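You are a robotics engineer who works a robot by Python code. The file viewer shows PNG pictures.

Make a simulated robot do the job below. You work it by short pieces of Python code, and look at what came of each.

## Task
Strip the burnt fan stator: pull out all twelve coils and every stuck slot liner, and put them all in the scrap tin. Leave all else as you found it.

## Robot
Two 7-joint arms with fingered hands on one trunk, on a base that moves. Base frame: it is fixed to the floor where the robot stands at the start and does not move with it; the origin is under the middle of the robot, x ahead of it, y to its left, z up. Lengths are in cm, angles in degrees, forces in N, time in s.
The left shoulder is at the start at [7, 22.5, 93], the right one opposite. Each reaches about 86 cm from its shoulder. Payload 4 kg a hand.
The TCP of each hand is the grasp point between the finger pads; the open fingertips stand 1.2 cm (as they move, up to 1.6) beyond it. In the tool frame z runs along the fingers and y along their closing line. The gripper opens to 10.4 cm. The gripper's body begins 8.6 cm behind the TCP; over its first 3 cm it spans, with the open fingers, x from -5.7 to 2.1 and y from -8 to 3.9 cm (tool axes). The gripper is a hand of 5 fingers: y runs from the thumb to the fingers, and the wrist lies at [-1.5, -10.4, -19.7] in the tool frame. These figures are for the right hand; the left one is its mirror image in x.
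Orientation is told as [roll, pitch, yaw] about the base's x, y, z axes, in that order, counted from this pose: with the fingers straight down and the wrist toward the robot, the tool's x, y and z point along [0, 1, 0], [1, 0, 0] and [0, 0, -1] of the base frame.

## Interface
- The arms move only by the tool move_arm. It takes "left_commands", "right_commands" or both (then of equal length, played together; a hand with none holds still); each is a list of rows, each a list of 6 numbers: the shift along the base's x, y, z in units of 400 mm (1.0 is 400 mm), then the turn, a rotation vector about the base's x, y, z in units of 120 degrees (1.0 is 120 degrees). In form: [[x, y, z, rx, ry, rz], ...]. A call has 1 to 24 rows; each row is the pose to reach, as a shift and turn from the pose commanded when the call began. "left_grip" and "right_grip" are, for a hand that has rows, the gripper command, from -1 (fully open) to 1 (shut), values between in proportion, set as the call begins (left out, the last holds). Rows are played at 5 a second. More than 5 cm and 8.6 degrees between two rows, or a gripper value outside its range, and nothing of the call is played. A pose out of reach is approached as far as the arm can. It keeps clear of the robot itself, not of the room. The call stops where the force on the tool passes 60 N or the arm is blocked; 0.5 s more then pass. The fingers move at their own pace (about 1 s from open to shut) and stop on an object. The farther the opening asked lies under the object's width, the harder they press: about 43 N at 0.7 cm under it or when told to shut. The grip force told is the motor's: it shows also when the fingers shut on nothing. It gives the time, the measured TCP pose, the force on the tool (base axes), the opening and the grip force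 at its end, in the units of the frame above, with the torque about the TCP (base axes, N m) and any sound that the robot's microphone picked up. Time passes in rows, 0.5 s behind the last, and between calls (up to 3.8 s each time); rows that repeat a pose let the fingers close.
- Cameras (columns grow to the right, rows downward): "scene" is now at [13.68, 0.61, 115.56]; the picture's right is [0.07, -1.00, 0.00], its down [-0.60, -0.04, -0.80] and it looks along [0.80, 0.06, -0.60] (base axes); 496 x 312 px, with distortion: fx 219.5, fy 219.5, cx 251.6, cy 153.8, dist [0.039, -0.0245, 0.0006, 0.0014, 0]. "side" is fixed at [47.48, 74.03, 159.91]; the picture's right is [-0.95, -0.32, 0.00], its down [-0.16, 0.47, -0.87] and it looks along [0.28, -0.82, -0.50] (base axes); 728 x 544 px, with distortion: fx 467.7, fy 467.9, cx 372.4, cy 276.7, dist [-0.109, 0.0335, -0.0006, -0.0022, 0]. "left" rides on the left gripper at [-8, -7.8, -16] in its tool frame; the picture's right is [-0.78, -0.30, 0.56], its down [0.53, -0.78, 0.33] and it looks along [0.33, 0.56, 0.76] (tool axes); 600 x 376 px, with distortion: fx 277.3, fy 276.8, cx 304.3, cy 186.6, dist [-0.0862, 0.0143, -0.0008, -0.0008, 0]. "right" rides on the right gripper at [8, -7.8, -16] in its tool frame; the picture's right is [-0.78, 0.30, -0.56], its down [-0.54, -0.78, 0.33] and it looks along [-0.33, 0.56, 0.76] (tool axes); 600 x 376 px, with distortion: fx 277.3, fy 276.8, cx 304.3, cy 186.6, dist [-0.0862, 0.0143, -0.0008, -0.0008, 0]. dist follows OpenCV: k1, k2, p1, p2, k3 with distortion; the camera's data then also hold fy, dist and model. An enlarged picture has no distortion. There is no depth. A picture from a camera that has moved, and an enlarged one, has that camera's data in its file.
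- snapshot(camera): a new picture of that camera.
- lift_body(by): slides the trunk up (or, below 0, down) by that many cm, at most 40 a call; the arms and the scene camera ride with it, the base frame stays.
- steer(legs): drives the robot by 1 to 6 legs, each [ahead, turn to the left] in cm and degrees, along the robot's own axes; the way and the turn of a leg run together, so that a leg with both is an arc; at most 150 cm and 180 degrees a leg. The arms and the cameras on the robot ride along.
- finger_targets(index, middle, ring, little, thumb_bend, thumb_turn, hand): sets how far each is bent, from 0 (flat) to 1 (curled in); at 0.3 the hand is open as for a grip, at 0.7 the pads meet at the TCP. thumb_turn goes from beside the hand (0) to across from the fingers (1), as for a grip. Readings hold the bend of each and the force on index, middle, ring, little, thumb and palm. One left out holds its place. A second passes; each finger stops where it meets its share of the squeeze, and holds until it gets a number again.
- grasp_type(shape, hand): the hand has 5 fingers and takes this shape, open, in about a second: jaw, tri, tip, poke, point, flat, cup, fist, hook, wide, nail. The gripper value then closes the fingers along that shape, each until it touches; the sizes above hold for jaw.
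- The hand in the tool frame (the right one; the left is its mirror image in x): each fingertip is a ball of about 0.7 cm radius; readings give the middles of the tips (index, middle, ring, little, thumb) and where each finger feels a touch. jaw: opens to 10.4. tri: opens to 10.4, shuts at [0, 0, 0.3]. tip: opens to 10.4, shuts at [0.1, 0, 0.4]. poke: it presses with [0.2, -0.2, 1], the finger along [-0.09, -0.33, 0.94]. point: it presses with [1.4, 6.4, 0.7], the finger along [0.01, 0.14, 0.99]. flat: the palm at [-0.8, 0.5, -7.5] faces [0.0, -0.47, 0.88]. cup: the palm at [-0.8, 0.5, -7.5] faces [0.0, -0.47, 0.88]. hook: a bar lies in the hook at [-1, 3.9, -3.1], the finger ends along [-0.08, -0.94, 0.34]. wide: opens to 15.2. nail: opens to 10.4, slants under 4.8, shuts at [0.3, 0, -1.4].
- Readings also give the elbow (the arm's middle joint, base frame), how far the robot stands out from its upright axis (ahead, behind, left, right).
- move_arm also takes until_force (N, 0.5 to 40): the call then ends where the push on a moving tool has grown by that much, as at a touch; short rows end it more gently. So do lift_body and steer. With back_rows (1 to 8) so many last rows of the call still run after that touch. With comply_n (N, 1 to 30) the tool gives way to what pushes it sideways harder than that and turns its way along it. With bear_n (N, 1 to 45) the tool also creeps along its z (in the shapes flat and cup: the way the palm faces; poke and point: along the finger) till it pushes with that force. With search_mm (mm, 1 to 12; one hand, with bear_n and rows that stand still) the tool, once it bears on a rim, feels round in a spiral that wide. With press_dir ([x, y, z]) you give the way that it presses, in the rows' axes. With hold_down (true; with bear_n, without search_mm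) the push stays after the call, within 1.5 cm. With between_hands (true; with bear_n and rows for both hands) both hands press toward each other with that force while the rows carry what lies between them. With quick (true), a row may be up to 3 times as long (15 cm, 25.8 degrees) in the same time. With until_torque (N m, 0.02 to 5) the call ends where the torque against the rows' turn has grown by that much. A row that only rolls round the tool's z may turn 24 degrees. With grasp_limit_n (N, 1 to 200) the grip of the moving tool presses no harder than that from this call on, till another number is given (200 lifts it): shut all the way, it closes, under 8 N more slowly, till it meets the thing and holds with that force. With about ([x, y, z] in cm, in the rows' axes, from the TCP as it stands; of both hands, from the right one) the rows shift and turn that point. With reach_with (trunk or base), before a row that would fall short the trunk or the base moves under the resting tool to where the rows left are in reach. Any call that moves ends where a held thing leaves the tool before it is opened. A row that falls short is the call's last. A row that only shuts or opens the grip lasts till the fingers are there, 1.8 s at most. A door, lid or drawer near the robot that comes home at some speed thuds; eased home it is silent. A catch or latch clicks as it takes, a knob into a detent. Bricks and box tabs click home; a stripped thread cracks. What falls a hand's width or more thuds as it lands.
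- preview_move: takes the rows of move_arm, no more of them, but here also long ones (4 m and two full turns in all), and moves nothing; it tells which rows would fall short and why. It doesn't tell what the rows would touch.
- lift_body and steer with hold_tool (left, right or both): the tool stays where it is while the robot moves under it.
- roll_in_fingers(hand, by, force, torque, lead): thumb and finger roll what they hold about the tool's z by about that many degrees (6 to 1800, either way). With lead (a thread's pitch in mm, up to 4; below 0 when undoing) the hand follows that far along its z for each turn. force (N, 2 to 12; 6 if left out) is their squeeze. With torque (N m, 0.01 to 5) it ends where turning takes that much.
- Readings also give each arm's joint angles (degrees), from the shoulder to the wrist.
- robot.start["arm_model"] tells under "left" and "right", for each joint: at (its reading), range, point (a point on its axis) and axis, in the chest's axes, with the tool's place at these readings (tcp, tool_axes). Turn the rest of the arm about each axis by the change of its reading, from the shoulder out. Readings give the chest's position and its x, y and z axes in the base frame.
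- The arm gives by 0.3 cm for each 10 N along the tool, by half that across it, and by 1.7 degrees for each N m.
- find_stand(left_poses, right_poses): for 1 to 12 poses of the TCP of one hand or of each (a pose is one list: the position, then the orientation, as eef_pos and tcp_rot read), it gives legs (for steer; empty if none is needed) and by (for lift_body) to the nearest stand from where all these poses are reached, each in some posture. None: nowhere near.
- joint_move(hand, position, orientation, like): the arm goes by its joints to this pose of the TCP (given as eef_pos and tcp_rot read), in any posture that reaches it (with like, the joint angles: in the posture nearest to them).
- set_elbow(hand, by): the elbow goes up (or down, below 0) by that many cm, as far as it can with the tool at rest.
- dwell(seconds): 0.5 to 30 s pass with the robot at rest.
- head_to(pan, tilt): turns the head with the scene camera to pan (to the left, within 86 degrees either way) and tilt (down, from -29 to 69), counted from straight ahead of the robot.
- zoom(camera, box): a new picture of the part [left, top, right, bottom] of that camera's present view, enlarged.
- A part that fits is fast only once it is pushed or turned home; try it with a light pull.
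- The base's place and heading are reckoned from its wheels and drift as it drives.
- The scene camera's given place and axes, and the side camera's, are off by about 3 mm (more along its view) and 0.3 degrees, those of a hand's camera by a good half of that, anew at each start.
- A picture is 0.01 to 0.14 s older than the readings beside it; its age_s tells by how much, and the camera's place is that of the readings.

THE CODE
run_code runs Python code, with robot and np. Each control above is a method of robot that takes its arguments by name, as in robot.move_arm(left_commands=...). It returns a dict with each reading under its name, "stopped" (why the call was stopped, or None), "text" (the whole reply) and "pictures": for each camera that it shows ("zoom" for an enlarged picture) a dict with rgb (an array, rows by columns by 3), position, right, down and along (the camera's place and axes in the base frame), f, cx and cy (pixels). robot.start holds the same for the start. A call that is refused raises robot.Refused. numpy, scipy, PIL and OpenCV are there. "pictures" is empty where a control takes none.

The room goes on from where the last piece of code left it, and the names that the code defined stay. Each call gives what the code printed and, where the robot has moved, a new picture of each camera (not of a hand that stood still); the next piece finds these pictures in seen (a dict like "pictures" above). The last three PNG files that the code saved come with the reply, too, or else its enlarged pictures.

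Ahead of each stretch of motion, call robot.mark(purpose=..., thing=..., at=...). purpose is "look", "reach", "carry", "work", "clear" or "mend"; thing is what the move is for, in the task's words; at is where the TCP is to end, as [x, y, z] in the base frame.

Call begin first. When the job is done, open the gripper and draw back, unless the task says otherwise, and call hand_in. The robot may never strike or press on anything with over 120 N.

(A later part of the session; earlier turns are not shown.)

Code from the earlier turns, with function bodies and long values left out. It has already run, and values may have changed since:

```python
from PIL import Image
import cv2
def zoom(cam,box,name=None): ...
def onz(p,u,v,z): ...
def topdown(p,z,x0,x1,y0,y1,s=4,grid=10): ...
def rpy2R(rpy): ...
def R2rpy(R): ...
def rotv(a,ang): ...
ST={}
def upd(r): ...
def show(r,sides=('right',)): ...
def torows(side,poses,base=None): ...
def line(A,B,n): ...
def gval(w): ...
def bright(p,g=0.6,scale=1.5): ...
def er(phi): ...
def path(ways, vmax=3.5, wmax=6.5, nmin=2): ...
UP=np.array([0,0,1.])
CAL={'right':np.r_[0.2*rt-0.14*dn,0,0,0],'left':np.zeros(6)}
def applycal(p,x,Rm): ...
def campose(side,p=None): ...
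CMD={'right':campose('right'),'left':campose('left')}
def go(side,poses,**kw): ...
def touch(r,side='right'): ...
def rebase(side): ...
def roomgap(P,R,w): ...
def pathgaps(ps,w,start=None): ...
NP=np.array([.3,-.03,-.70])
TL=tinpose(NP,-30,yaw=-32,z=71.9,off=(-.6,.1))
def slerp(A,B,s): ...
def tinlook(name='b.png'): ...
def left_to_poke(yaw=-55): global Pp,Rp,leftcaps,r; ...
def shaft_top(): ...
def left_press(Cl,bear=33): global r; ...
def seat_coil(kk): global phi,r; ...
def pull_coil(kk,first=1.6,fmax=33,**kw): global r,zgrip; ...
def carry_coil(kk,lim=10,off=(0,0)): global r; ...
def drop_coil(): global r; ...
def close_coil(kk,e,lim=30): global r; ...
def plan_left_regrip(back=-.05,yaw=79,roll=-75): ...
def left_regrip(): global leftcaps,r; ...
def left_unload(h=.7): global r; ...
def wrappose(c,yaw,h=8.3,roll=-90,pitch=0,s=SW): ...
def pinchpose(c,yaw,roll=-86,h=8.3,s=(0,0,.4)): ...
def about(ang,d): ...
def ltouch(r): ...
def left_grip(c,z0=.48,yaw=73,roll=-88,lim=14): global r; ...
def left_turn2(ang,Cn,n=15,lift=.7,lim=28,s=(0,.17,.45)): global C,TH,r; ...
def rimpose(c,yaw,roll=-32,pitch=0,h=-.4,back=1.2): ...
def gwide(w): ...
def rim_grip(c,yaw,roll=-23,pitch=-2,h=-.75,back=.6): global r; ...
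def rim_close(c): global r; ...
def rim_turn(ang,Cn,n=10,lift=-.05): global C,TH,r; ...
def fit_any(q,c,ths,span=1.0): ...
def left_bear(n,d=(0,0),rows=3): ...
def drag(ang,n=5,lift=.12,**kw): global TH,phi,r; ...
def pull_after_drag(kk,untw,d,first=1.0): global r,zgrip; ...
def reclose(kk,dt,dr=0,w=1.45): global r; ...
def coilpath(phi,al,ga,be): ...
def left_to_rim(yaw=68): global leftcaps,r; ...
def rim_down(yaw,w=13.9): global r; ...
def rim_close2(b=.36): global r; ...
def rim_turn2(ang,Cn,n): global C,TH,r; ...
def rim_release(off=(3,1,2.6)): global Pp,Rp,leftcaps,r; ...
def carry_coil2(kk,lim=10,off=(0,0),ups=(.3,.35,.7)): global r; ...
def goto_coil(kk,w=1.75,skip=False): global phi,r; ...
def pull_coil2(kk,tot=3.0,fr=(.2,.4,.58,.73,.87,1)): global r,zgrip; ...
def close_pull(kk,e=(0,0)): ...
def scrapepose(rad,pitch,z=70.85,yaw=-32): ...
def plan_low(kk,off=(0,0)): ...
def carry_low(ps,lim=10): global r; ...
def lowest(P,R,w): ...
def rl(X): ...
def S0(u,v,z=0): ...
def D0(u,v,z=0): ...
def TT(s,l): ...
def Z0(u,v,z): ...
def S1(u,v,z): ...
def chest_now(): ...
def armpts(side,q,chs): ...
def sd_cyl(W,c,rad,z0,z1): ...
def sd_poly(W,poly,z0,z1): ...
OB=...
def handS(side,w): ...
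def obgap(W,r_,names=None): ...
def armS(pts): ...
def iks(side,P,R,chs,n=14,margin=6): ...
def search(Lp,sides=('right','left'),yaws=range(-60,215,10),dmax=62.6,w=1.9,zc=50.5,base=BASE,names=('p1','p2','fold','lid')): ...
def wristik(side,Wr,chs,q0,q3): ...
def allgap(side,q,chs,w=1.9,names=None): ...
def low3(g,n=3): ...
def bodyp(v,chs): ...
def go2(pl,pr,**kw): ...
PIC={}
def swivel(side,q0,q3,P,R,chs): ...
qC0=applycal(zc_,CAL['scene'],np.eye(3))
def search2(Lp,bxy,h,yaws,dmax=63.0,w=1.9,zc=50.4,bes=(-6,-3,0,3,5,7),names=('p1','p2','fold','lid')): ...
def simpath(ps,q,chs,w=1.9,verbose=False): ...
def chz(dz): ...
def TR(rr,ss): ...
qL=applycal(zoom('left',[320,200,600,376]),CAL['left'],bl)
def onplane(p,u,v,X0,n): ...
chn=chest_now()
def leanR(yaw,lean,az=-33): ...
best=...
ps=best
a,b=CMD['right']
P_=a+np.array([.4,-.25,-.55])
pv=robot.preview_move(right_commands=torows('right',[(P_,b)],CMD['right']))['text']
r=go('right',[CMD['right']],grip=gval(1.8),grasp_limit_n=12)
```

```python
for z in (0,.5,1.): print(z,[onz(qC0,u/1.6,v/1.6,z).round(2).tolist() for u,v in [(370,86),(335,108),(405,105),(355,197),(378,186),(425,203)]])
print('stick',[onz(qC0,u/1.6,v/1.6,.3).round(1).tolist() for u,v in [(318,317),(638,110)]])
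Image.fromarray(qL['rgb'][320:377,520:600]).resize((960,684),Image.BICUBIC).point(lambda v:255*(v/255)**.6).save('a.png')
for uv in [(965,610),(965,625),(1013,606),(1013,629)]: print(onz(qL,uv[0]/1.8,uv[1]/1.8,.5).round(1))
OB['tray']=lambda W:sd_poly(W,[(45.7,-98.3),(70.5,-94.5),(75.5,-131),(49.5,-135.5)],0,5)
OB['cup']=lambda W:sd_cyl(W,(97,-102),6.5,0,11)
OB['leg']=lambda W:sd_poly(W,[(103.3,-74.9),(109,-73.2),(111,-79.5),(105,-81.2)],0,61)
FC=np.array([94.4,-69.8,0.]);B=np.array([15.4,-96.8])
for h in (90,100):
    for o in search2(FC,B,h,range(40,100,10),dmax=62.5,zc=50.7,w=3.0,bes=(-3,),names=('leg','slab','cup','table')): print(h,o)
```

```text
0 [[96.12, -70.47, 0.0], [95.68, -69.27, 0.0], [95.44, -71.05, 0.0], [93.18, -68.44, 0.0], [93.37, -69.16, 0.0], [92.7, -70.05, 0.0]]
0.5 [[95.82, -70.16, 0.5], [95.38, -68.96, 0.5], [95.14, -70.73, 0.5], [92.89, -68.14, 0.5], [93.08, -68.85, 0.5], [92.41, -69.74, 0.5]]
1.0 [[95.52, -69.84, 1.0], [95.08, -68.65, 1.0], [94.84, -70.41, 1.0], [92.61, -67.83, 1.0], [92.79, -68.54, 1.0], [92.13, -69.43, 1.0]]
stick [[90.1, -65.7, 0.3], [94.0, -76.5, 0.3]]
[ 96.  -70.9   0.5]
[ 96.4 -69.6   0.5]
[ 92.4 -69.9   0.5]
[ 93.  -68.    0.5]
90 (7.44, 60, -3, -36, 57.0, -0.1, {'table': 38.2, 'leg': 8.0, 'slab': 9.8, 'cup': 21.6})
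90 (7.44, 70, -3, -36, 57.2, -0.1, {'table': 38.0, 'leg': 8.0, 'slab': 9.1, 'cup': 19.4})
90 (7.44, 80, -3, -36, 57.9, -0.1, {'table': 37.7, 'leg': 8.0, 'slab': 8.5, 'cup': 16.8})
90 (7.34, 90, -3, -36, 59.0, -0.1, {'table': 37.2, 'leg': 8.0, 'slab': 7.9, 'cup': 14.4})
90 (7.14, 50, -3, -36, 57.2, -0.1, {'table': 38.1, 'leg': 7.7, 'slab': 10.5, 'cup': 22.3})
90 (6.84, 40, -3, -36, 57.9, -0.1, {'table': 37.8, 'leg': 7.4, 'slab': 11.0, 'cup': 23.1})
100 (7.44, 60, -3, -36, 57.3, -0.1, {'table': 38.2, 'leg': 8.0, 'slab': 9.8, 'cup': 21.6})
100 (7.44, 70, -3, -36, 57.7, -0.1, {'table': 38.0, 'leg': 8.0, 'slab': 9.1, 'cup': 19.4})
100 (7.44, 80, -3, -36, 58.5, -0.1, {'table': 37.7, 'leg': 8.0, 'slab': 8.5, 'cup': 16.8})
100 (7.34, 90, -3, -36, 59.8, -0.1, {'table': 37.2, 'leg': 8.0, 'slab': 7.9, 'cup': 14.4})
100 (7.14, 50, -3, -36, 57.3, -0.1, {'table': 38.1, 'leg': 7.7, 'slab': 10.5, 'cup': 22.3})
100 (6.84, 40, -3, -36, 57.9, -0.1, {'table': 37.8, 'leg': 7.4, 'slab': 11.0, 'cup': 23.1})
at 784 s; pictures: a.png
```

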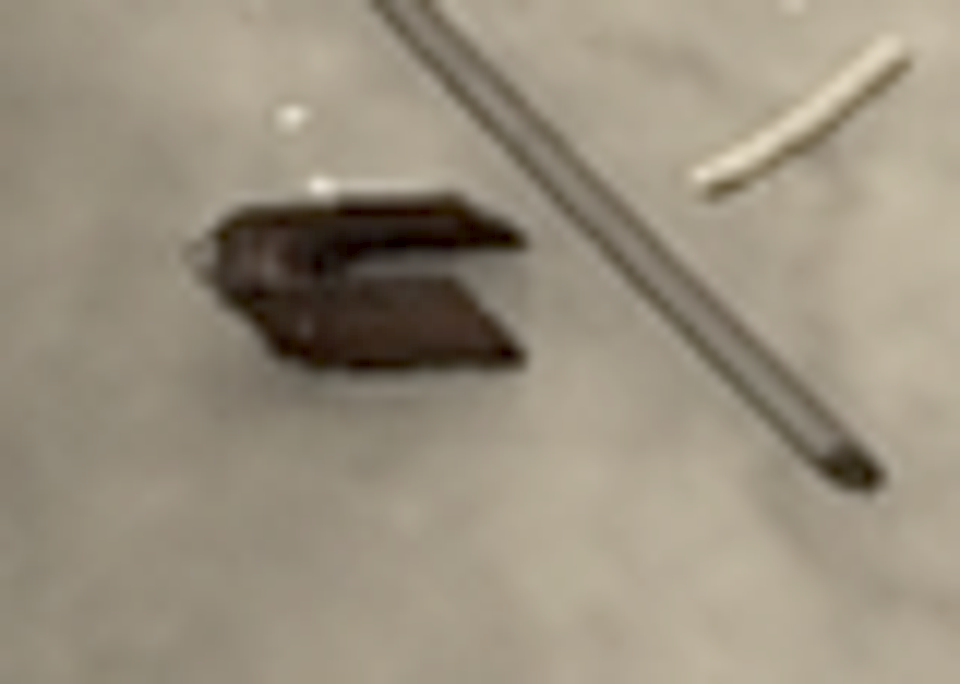

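```python
FC=np.array([94.2,-69.6,0.]);chn=chest_now();chB=(np.r_[B,chn[0][2]],100.)
def tobody(P,R,chs): Rc=rotv([0,0,1],np.radians(chs[1]));return Rc.T@(P-chs[0]),Rc.T@R
def frombody(P,R,chs): Rc=rotv([0,0,1],np.radians(chs[1]));return chs[0]+Rc@P,Rc@R
Rf=rpy2R([-8,-3,70]);Pf=FC+UP*.05-Rf@NP
Ppre=np.array([74,-75,64.]);Pt,Rt=frombody(*tobody(Ppre,rpy2R([-10,-8,58]),chB),chn);print(Pt.round(1),np.round(R2rpy(Rt)))
a,b=rebase('right')
ways=[(a,b),(a+[-1.2,.7,2.6],b),(a+[-11,3,5.5],slerp(b,Rt,.15)),(np.array([70,-52,73.]),slerp(b,Rt,.55)),(Pt,Rt)]
pr=path(ways,vmax=4.2);q,o=simpath(pr,np.array(ST['right_joint angles']),chn,w=3);print(len(pr),pathgaps(pr,2.2),q.round(0),low3(o,4))
print(robot.preview_move(right_commands=torows('right',pr,CMD['right']))['text'][:100])
chB2=(np.r_[B,chn[0][2]-40],100.)
for dz in (0,-20,-40): print(dz,low3(allgap('right',q,(np.r_[B,chn[0][2]+dz],100.),w=3),2),low3(allgap('left',ST['left_joint angles'],(np.r_[B,chn[0][2]+dz],100.),w=6),2))
ps=path([(Ppre-UP*40,rpy2R([-10,-8,58])),(Pf+UP*8+[-2,-.5,0],Rf),(Pf,Rf)],vmax=3);q2,o=simpath(ps,q,chB2,w=3,verbose=True)
```

```text
[ 45.  -52.1  64. ] [-10.  -8. -23.]
17 {'motor': 5.2, 'bottle': 7.6, 'st2': 22.0, 'tin': 1.3, 'table': -1.7, 'shaft': 39.7} [  63.   70.  -84.    4.  -90.   89. -170.] [('table', 6.0), ('leg', 22.5), ('stool', 30.0), ('ikerr', np.float64(30.57))]
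right hand would fall short: row 16, 17 (row 16: joint 2, 5 at its end (1 is at the shoulder); short
0 [('table', -3.2), ('leg', 13.4)] [('stool', 30.5), ('table', 76.3)]
-20 [('table', -4.0), ('leg', 13.2)] [('stool', 13.7), ('sack', 63.7)]
-40 [('table', 9.0), ('leg', 13.2)] [('stool', 6.8), ('sack', 51.2)]
[ 76. -75.  23.] [62, 70, -84, 4, -90, 86, -170] 29.54 [ 64. -69.  45.] [('table', 9.7), ('leg', 12.7), ('stool', 19.0)]
[ 78. -74.  22.] [59, 70, -83, 4, -90, 81, -170] 28.26 [ 64. -69.  44.] [('table', 10.8), ('leg', 12.2), ('stool', 19.0)]
[ 81. -73.  21.] [55, 69, -81, 4, -90, 75, -170] 26.81 [ 64. -70.  43.] [('leg', 11.7), ('table', 12.6), ('stool', 18.9)]
[ 83. -73.  19.] [50, 68, -79, 4, -90, 68, -170] 25.27 [ 64. -70.  42.] [('leg', 11.3), ('table', 15.1), ('stool', 18.8)]
[ 86. -72.  17.] [44, 66, -77, 4, -90, 59, -170] 23.68 [ 63. -70.  40.] [('leg', 11.1), ('table', 18.4), ('stool', 18.8)]
[ 89. -71.  14.] [37, 64, -75, 4, -90, 49, -170] 22.04 [ 63. -71.  38.] [('leg', 10.7), ('stool', 18.8), ('slab', 19.3)]
[ 91. -71.  11.] [29, 62, -72, 4, -90, 36, -170] 20.34 [ 63. -72.  36.] [('leg', 10.0), ('slab', 17.2), ('stool', 19.1)]
[ 92. -70.   9.] [7, 98, -102, 66, -92, -35, -140] 0.0 [ 69. -81.  53.] [('leg', 7.8), ('slab', 11.1), ('cup', 19.6)]
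[ 93. -70.   6.] [6, 92, -103, 58, -94, -36, -136] 0.01 [ 69. -81.  50.] [('leg', 7.0), ('slab', 9.8), ('cup', 18.0)]
[ 94. -70.   3.] [5, 86, -104, 50, -95, -37, -132] 0.01 [ 69. -80.  46.] [('leg', 6.5), ('slab', 9.1), ('cup', 16.4)]
[ 94. -70.   1.] [4, 80, -105, 41, -96, -38, -128] 0.02 [ 68. -80.  43.] [('leg', 6.1), ('slab', 8.7), ('cup', 15.1)]
[ 95. -70.  -1.] [3, 75, -106, 33, -97, -39, -124] 0.0 [ 67. -81.  40.] [('leg', 5.9), ('slab', 8.5), ('cup', 14.3)]
at 784 s; pictures: scene, side
```

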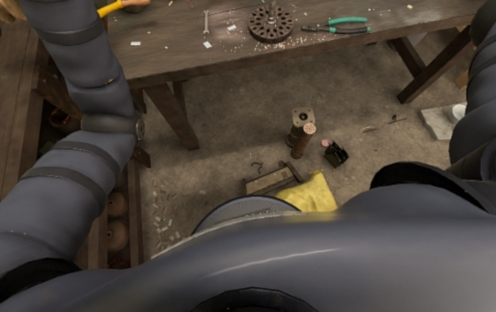

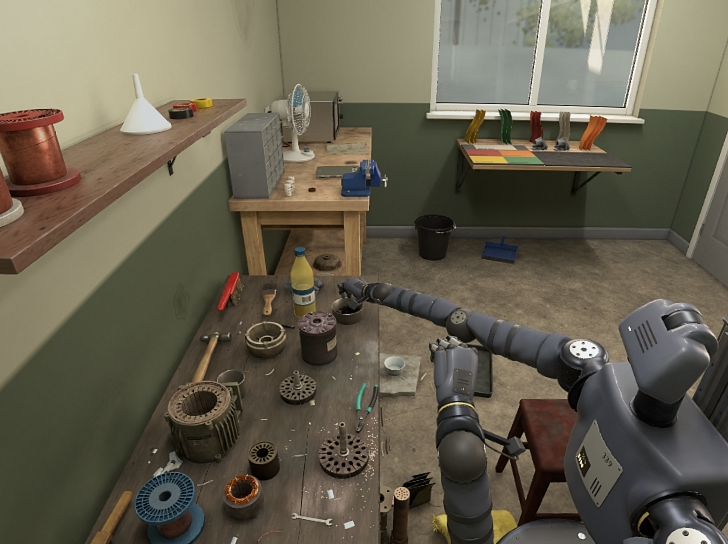

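```python
def tonow(P,R,chs): return frombody(*tobody(P,R,chs),chn)
a,b=rebase('right')
for h in (100,92):
  chB=(np.r_[B,chn[0][2]],float(h));chB2=(np.r_[B,chn[0][2]-40],float(h))
  for Ppre,rp in (((80,-70,62),(-10,-10,45)),((80,-64,62),(-10,-10,55)),((82,-72,60),(0,-15,30)),((76,-58,64),(0,-15,50))):
    Pt,Rt=tonow(np.array(Ppre,float),rpy2R(rp),chB)
    seq=[(a+[-1.2,.7,2.6],b),(a+[-11,3,5.5],slerp(b,Rt,.15))]+line((a+[-11,3,5.5],slerp(b,Rt,.15)),(Pt,Rt),8)+line((Pt,Rt),tonow(Pf+UP*8+[-2,-.5,0],Rf,chB2),8)+line(tonow(Pf+UP*8+[-2,-.5,0],Rf,chB2),tonow(Pf,Rf,chB2),3)
    pv=robot.preview_move(right_commands=torows('right',seq,CMD['right']))['text']
    print(h,Ppre,rp,Pt.round(0),np.round(R2rpy(Rt)),pv.split('\n')[0][:230])
```

```text
100 (80, -70, 62) (-10, -10, 45) [ 51. -57.  62.] [-10. -10. -36.] every row is in reach
100 (80, -64, 62) (-10, -10, 55) [ 57. -56.  62.] [-10. -10. -26.] every row is in reach
100 (82, -72, 60) (0, -15, 30) [ 49. -59.  60.] [  0. -15. -51.] every row is in reach
100 (76, -58, 64) (0, -15, 50) [ 62. -51.  64.] [  0. -15. -31.] every row is in reach
92 (80, -70, 62) (-10, -10, 45) [ 59. -51.  62.] [-10. -10. -28.] every row is in reach
92 (80, -64, 62) (-10, -10, 55) [ 65. -50.  62.] [-10. -10. -18.] every row is in reach
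92 (82, -72, 60) (0, -15, 30) [ 58. -54.  60.] [ -0. -15. -43.] every row is in reach
92 (76, -58, 64) (0, -15, 50) [ 69. -44.  64.] [  0. -15. -23.] every row is in reach
at 784 s; pictures: scene, side
```

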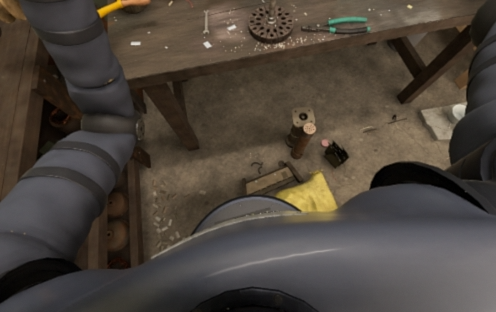

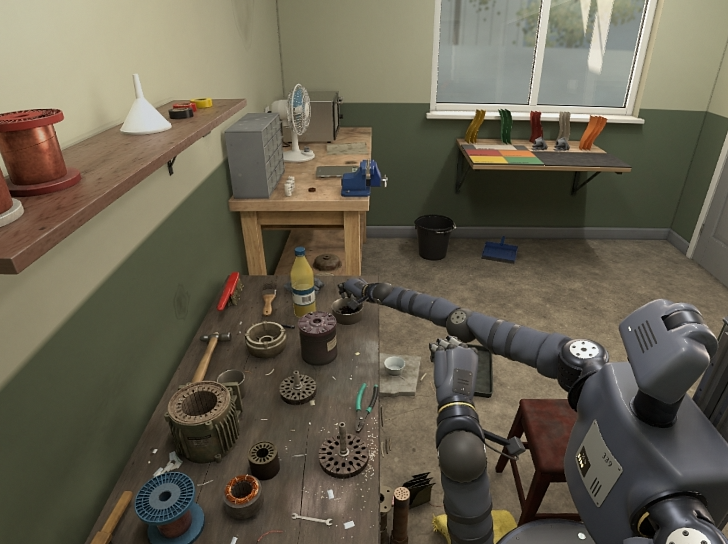

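```python
chB=(np.r_[B,chn[0][2]],100.);Ppre=np.array([76,-61,68.]);Rpre=rpy2R([-4,-14,52]);Pt,Rt=tonow(Ppre,Rpre,chB);print(Pt.round(1))
a,b=rebase('right')
ways=[(a,b),(a+[-.8,.5,2.8],b),(a+[-10,2.5,5.8],slerp(b,Rt,.15)),(np.array([75,-51,73.5]),slerp(b,Rt,.6)),(Pt,Rt)]
pr=path(ways,vmax=4.0);g=pathgaps(pr,1.9);print(len(pr),g)
seq=pr[1::2]+[(Pt,Rt)]+line((Pt,Rt),tonow(Pf+UP*8+[-2,-.5,0],Rf,(np.r_[B,chn[0][2]-40],100.)),8)+[tonow(Pf,Rf,(np.r_[B,chn[0][2]-40],100.))]
pv=robot.preview_move(right_commands=torows('right',seq,CMD['right']))['text'];print(pv[:120])
if pv.startswith('every') and g['tin']>.8:
    robot.mark(purpose='clear',thing='scrap tin',at=list(Pt))
    r=go('right',pr);show(r);print(r['right_joint angles'],r['right_elbow'],r['stands out'],r['robot x, y, heading'])
    bright(zoom('side',[326,286,368,326]),g=.6,scale=1.3).save('b.png')
```

```text
[ 59.2 -51.8  68. ]
13 {'motor': 5.2, 'bottle': 7.5, 'st2': 22.0, 'tin': 1.6, 'table': 2.0, 'shaft': 39.6}
every row is in reach
right fingertips at the last pose, as now bent (base frame): [[55.4, -71.5, 40.9], [53.0, -71.8, 4
t 786.7 stopped None
  right [59.0, -51.88, 68.22] [-3.7, -14.3, -28.7] F [-0.8, 0.0, -0.2] w 1.86 gf 0.0 ff [0.0, 0.0, 0.0, 0.1, 0.1, 0.1]
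[109.4, 139.0, -106.2, 123.8, -139.3, 56.3, -137.1] [15.01, -46.11, 82.46] [46.6, 27.0, 30.8, 70.1] [13.81, 2.28, 19.8]
at 787 s; pictures: scene, right, side, b.png
```

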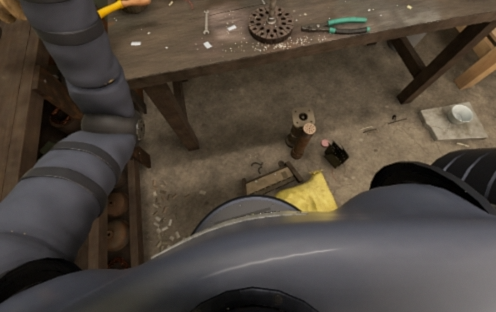

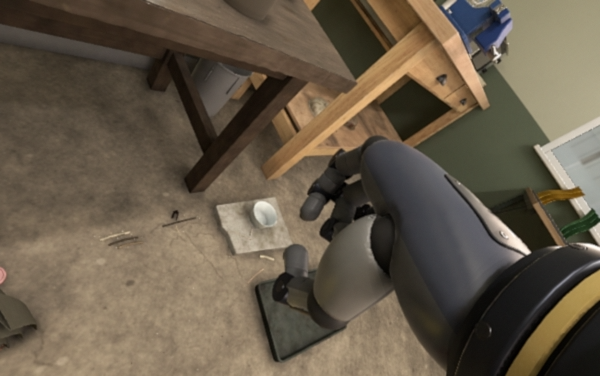

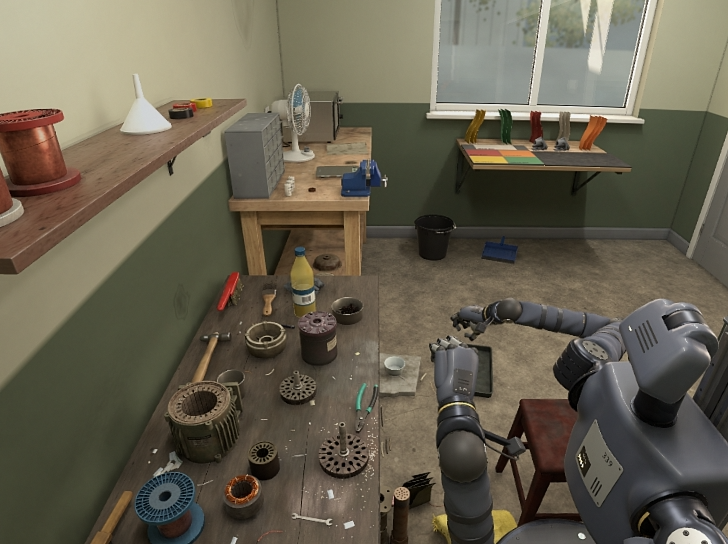

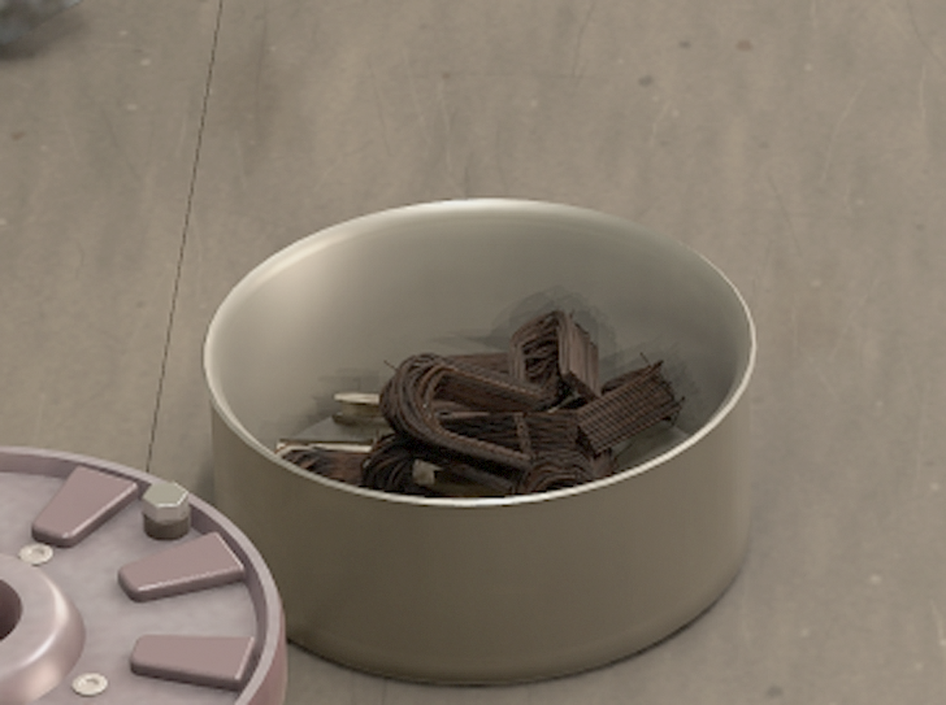

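```python
def simlegs(p,legs):
    x,y,h=p;out=[]
    for d,t in legs:
        n=20
        for i in range(n):
            h+=t/n/2;x+=d/n*np.cos(np.radians(h));y+=d/n*np.sin(np.radians(h));h+=t/n/2;out.append((x,y,h))
    return np.array(out)
def basegap(tr_):
    W=np.c_[tr_[:,:2],np.full(len(tr_),2.)];return {k:round(float((OB[k](W)-27).min()),1) for k in ('stool','rack','tray','crate')}
legs=[[-14,-19.8],[-25,16],[-21,0]];tr_=simlegs(ST['robot x, y, heading'],legs);print(tr_[[19,39,59]].round(1),basegap(tr_),basegap(tr_[20:]))
PIC['r2']=applycal(robot.snapshot(camera='right')['pictures']['right'],CAL['right'],campose('right')[1])
robot.mark(purpose='mend',thing='coil',at=list(Ppre))
r=upd(robot.steer(legs=legs));show(r,('right',));print(r['robot x, y, heading'],r['chest position'])
```

```text
[[  0.1  -0.1   0. ]
 [-24.6  -3.6  16. ]
 [-44.8  -9.4  16. ]] {'stool': 0.7, 'rack': 8.3, 'tray': 78.5, 'crate': 3.2} {'stool': 2.6, 'rack': 8.3, 'tray': 81.8, 'crate': 17.6}
t 791.3 stopped None
  right [-3.29, -66.54, 68.23] [-4.0, -13.9, -31.8] F [-0.3, 0.7, 0.2] w 1.86 gf 0.0 ff [0.0, 0.0, 0.0, 0.0, 0.0, 0.1]
[-44.95, -9.29, 15.9] [-44.91, -9.8, 90.68]
at 791 s; pictures: scene, right, left, side
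```

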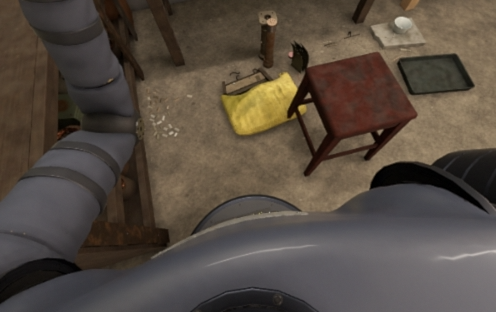

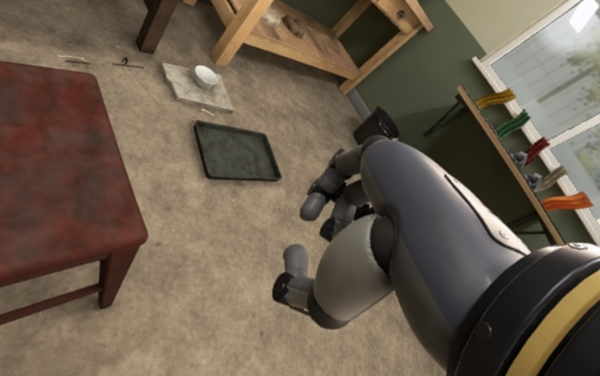

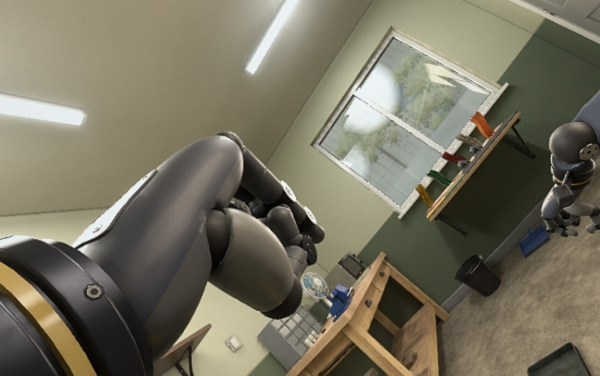

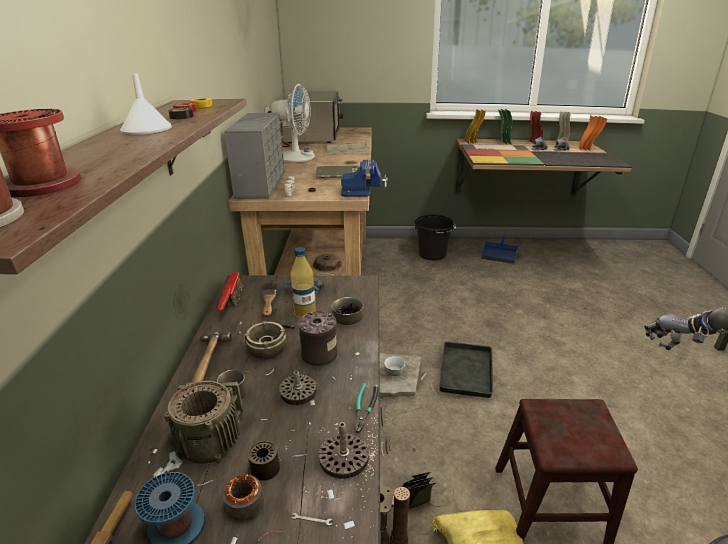

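```python
p=PIC['r1'];U=np.array([.96,.28])
for z in (72,78,84,90): print(z,[(onz(p,u,v,z).round(0).tolist(),round(float(onz(p,u,v,z)[:2]@U))) for u,v in [(518,5),(555,70),(595,143)]])
X0=onz(p,410,140,0);print('leg',X0.round(1),X0[:2]@U,'top of leg',[onplane(p,u,v,X0,np.r_[U,0]).round(0) for u,v in [(545,68),(555,70),(518,5),(595,143)]])
zs=zoom('scene',[275,40,485,190]);qS=applycal(zs,CAL['scene'],np.eye(3));bright(zs,g=.6,scale=2.4).save('a.png')
im=topdown(applycal(robot.snapshot(camera='scene')['pictures']['scene'],CAL['scene'],np.eye(3)),0,-40,110,-150,10,s=5);im=(255*(im/255.)**.6).astype(np.uint8)
for X in ((38.7,-57.5),(6.9,-67),(28,-23),(46,-98.5),(49.5,-135.3),(70.2,-94.9),(94.2,-69.6),(103.5,-75)): cv2.circle(im,(int((10-X[1])*5),int((110-X[0])*5)),4,(255,0,0),1)
Image.fromarray(im).save('b.png')
```

```text
72 [([-241.0, -132.0, 72.0], -268), ([-225.0, -72.0, 72.0], -236), ([-235.0, -10.0, 72.0], -229)]
78 [([-78.0, -92.0, 78.0], -101), ([-71.0, -66.0, 78.0], -86), ([-75.0, -38.0, 78.0], -83)]
84 [([85.0, -52.0, 84.0], 67), ([83.0, -59.0, 84.0], 63), ([84.0, -66.0, 84.0], 63)]
90 [([248.0, -12.0, 90.0], 235), ([237.0, -53.0, 90.0], 213), ([244.0, -95.0, 90.0], 208)]
leg [-113.2  -70.8    0. ] -128.52743043207846 top of leg [array([-113.,  -70.,   74.]), array([-114.,  -67.,   76.]), array([-105.,  -99.,   77.]), array([-125.,  -29.,   76.])]
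at 791 s; pictures: a.png, b.png
```

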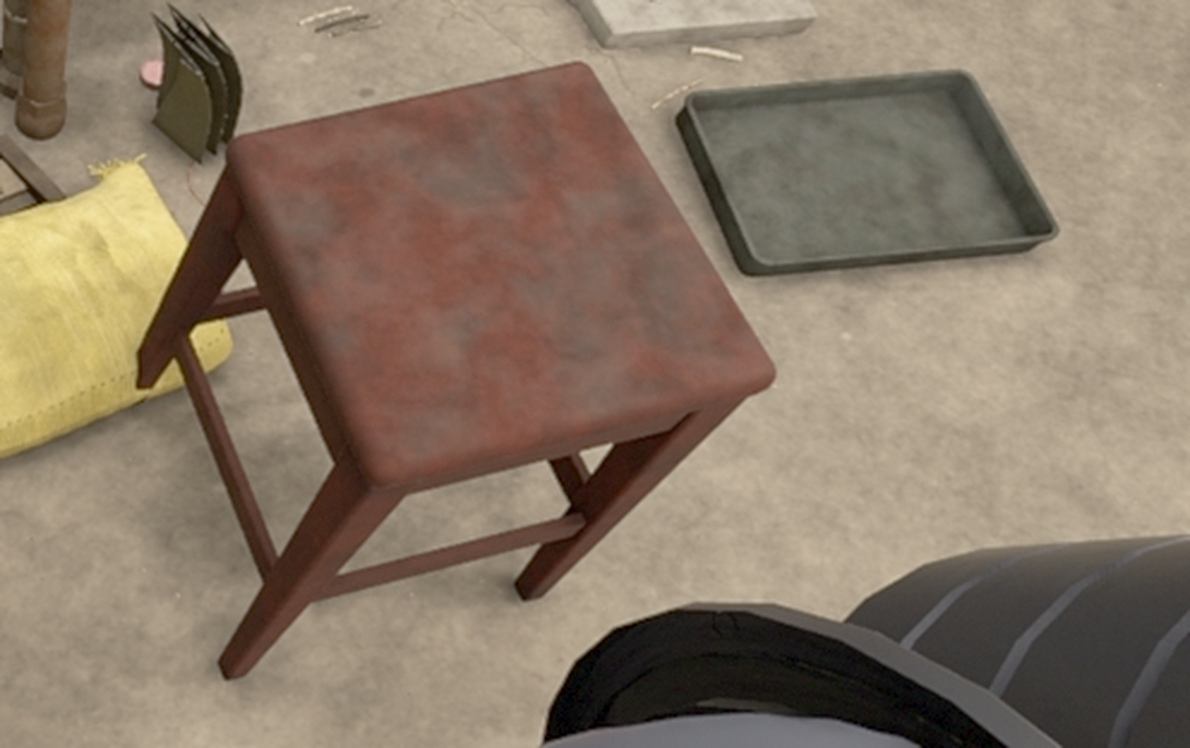

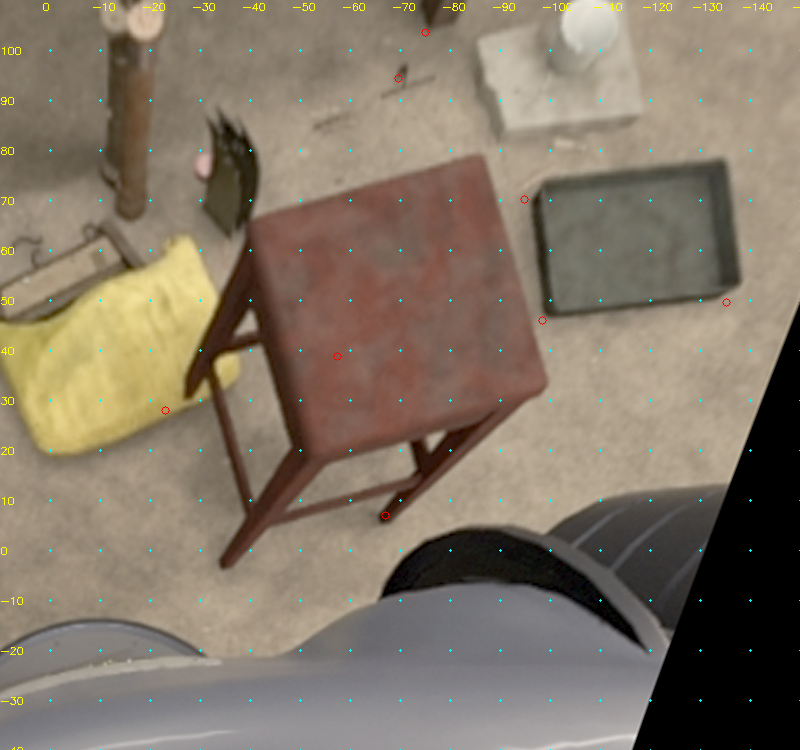

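```python
OB['stool']=lambda W:np.minimum(sd_poly(W,[(39.5,-58.7),(30.5,-25.5),(-3.8,-34.5),(5.4,-68)],0,20),sd_poly(W,[(38.5,-58),(29.8,-26),(-2.8,-35),(6,-67.2)],20,41.3))
OB['tray']=lambda W:sd_poly(W,[(46.6,-99),(71.3,-95.8),(76.3,-132),(50.5,-136.3)],0,5)
legs=[[0,-90.4],[68,0],[52,90]];tr_=simlegs(ST['robot x, y, heading'],legs);print(tr_[[19,39,59]].round(1),basegap(tr_))
r=upd(robot.steer(legs=legs));show(r,('right',));print(r['robot x, y, heading'],r['chest position'])
p=applycal(robot.snapshot(camera='scene')['pictures']['scene'],CAL['scene'],np.eye(3));bright(p,g=.6,scale=2.4).save('a.png')
im=topdown(p,0,-10,130,-160,-20,s=5.5);im=(255*(im/255.)**.6).astype(np.uint8)
for X in ((38.7,-57.5),(6.9,-67),(46,-98.5),(49.5,-135.3),(70.2,-94.9),(94.2,-69.6),(103.5,-75)): cv2.circle(im,(int((-20-X[1])*5.5),int((130-X[0])*5.5)),4,(255,0,0),1)
Image.fromarray(im).save('b.png')
```

```text
[[-45.   -9.3 -74.5]
 [-26.8 -74.8 -74.5]
 [ 14.  -97.9  15.5]] {'stool': 4.1, 'rack': 8.5, 'tray': 5.6, 'crate': 60.6}
t 804.0 stopped stopped in leg 2: the robot was blocked (the scanner: something stands in an arm's way); the commanded pose is now the measured one
  right [-84.12, -105.96, 68.11] [-3.9, -14.1, -120.0] F [0.3, 0.6, 0.8] w 1.86 gf 0.0 ff [0.1, 0.0, 0.0, 0.2, 0.1, 0.0]
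[-28.57, -62.79, -72.6] [-28.71, -62.7, 90.63]
at 804 s; pictures: scene, right, left, side, a.png, b.png
```

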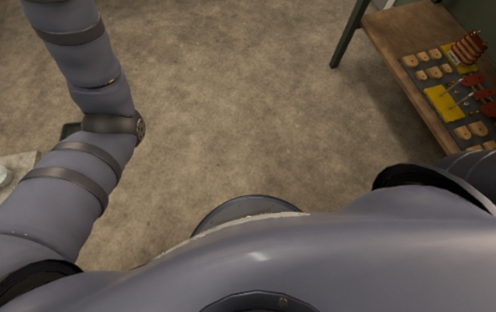

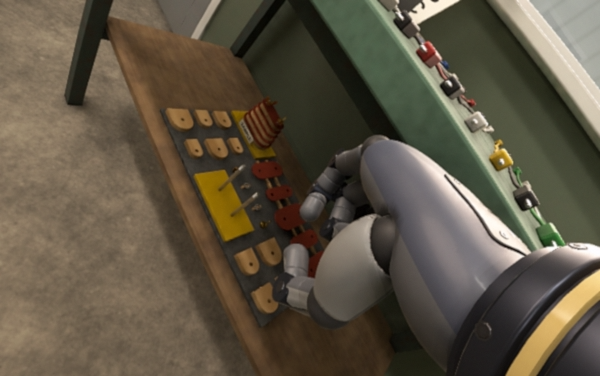

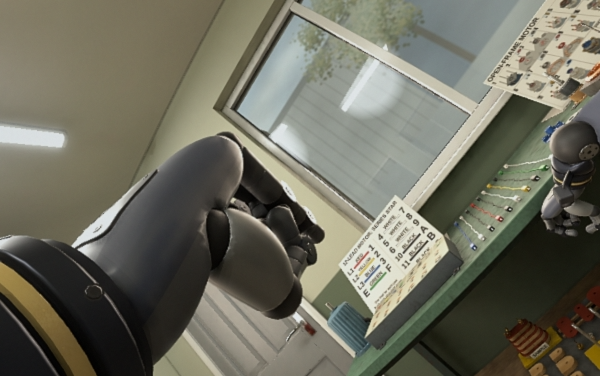

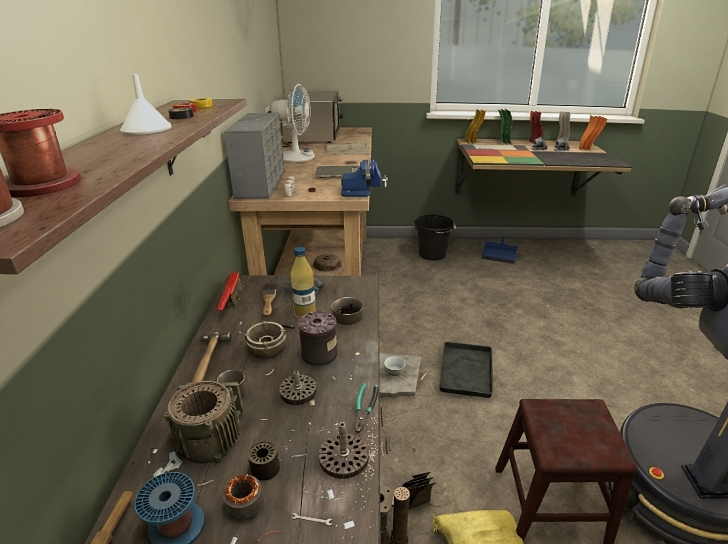

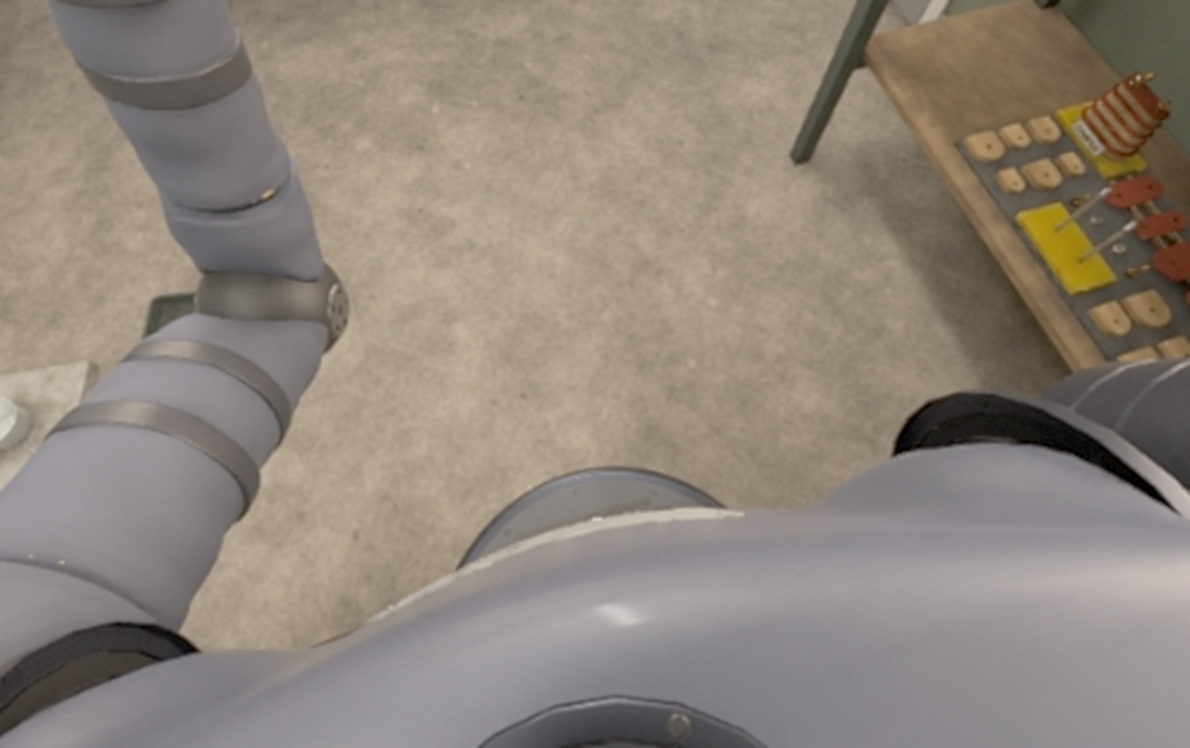

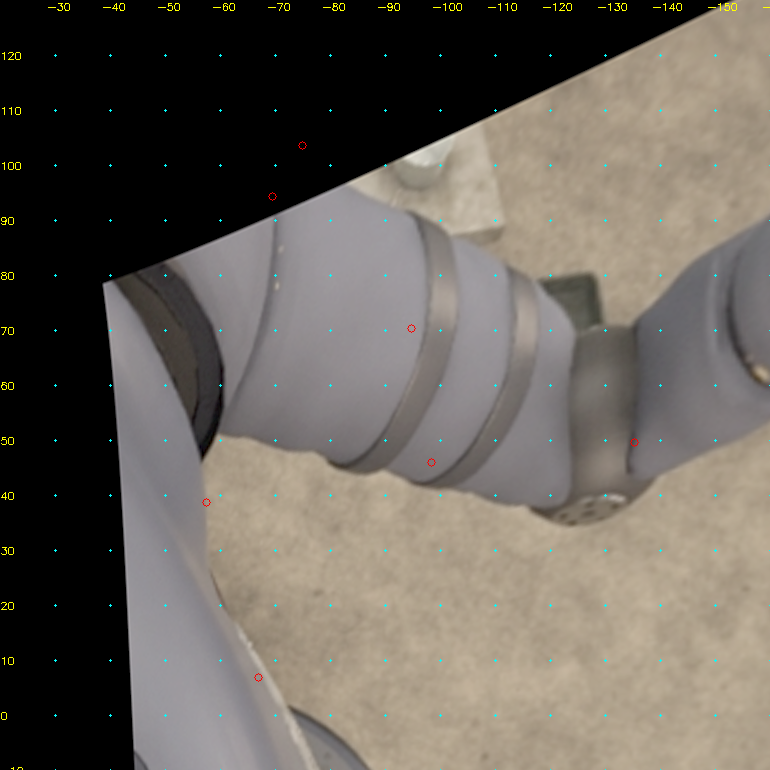

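```python
chn=chest_now();a,b=rebase('right');Pb,Rb=tobody(a,b,chn);print(Pb.round(1))
Pn,Rn=frombody(np.array([43,-48,Pb[2]]),rotv([0,0,1],np.radians(12))@Rb,chn)
ps=path([(a,b),(Pn,Rn)],vmax=3.5);pv=robot.preview_move(right_commands=torows('right',ps,CMD['right']))['text'];print(pv[:100])
if pv.startswith('every'):
    robot.mark(purpose='mend',thing='coil',at=list(Pn))
    r=go('right',ps);show(r);print(r['right_joint angles'],r['right_elbow'],r['stands out'])
zd=zoom('side',[560,370,728,544]);bright(zd,g=.6,scale=1.6).save('a.png');print(zd['position'])
```

```text
[ 24.8 -65.9 -22.5]
every row is in reach
right fingertips at the last pose, as now bent (base frame): [[-61.5, -119.4, 
t 806.0 stopped None
  right [-61.46, -117.98, 68.0] [-3.9, -14.1, -108.3] F [-0.3, 0.5, 0.0] w 1.86 gf 0.0 ff [0.0, 0.1, 0.1, 0.0, 0.0, 0.0]
[110.1, 98.6, -121.3, 132.2, -151.4, 74.2, -99.3] [-80.34, -83.56, 88.34] [47.7, 27.0, 30.8, 62.4]
[ 47.48  74.02 159.91]
at 806 s; pictures: scene, right, side, a.png
```

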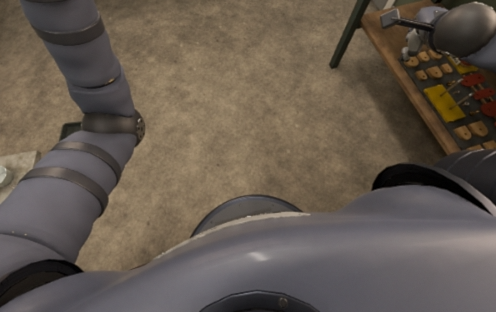

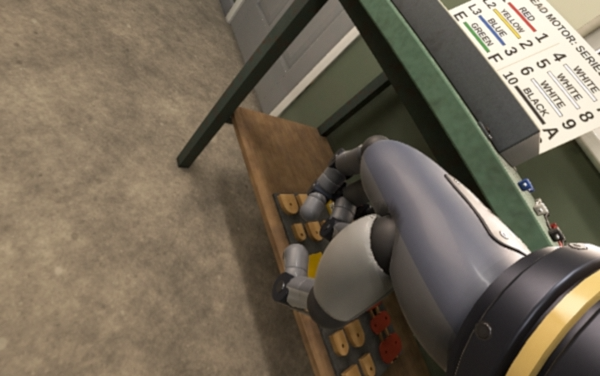

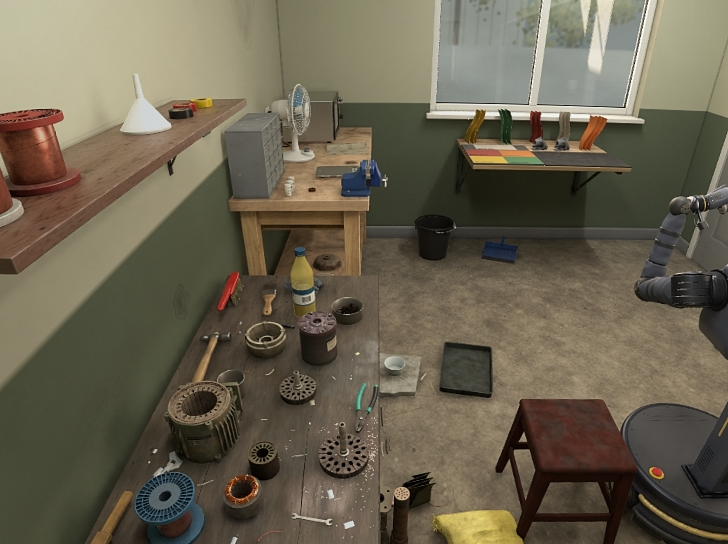

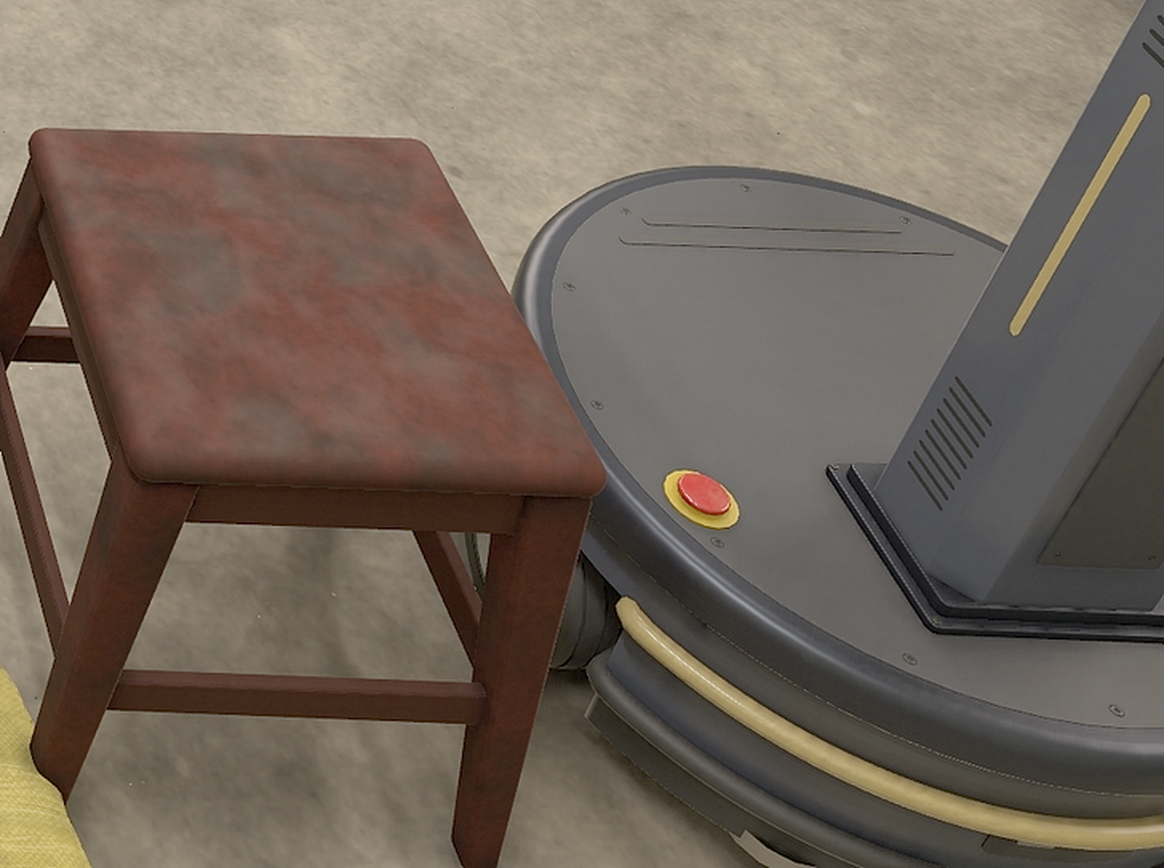

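```python
import inspect
s=robot.snapshot(camera='side'); 
from PIL import Image
Image.fromarray(s['pictures']['side']['rgb']).resize((1456,1088)).save('a.png')
s2=robot.snapshot(camera='scene')
Image.fromarray(s2['pictures']['scene']['rgb']).resize((992,624)).save('b.png')
print(s2['text'])
```

```text
taken
at 806 s; pictures: a.png, b.png
```

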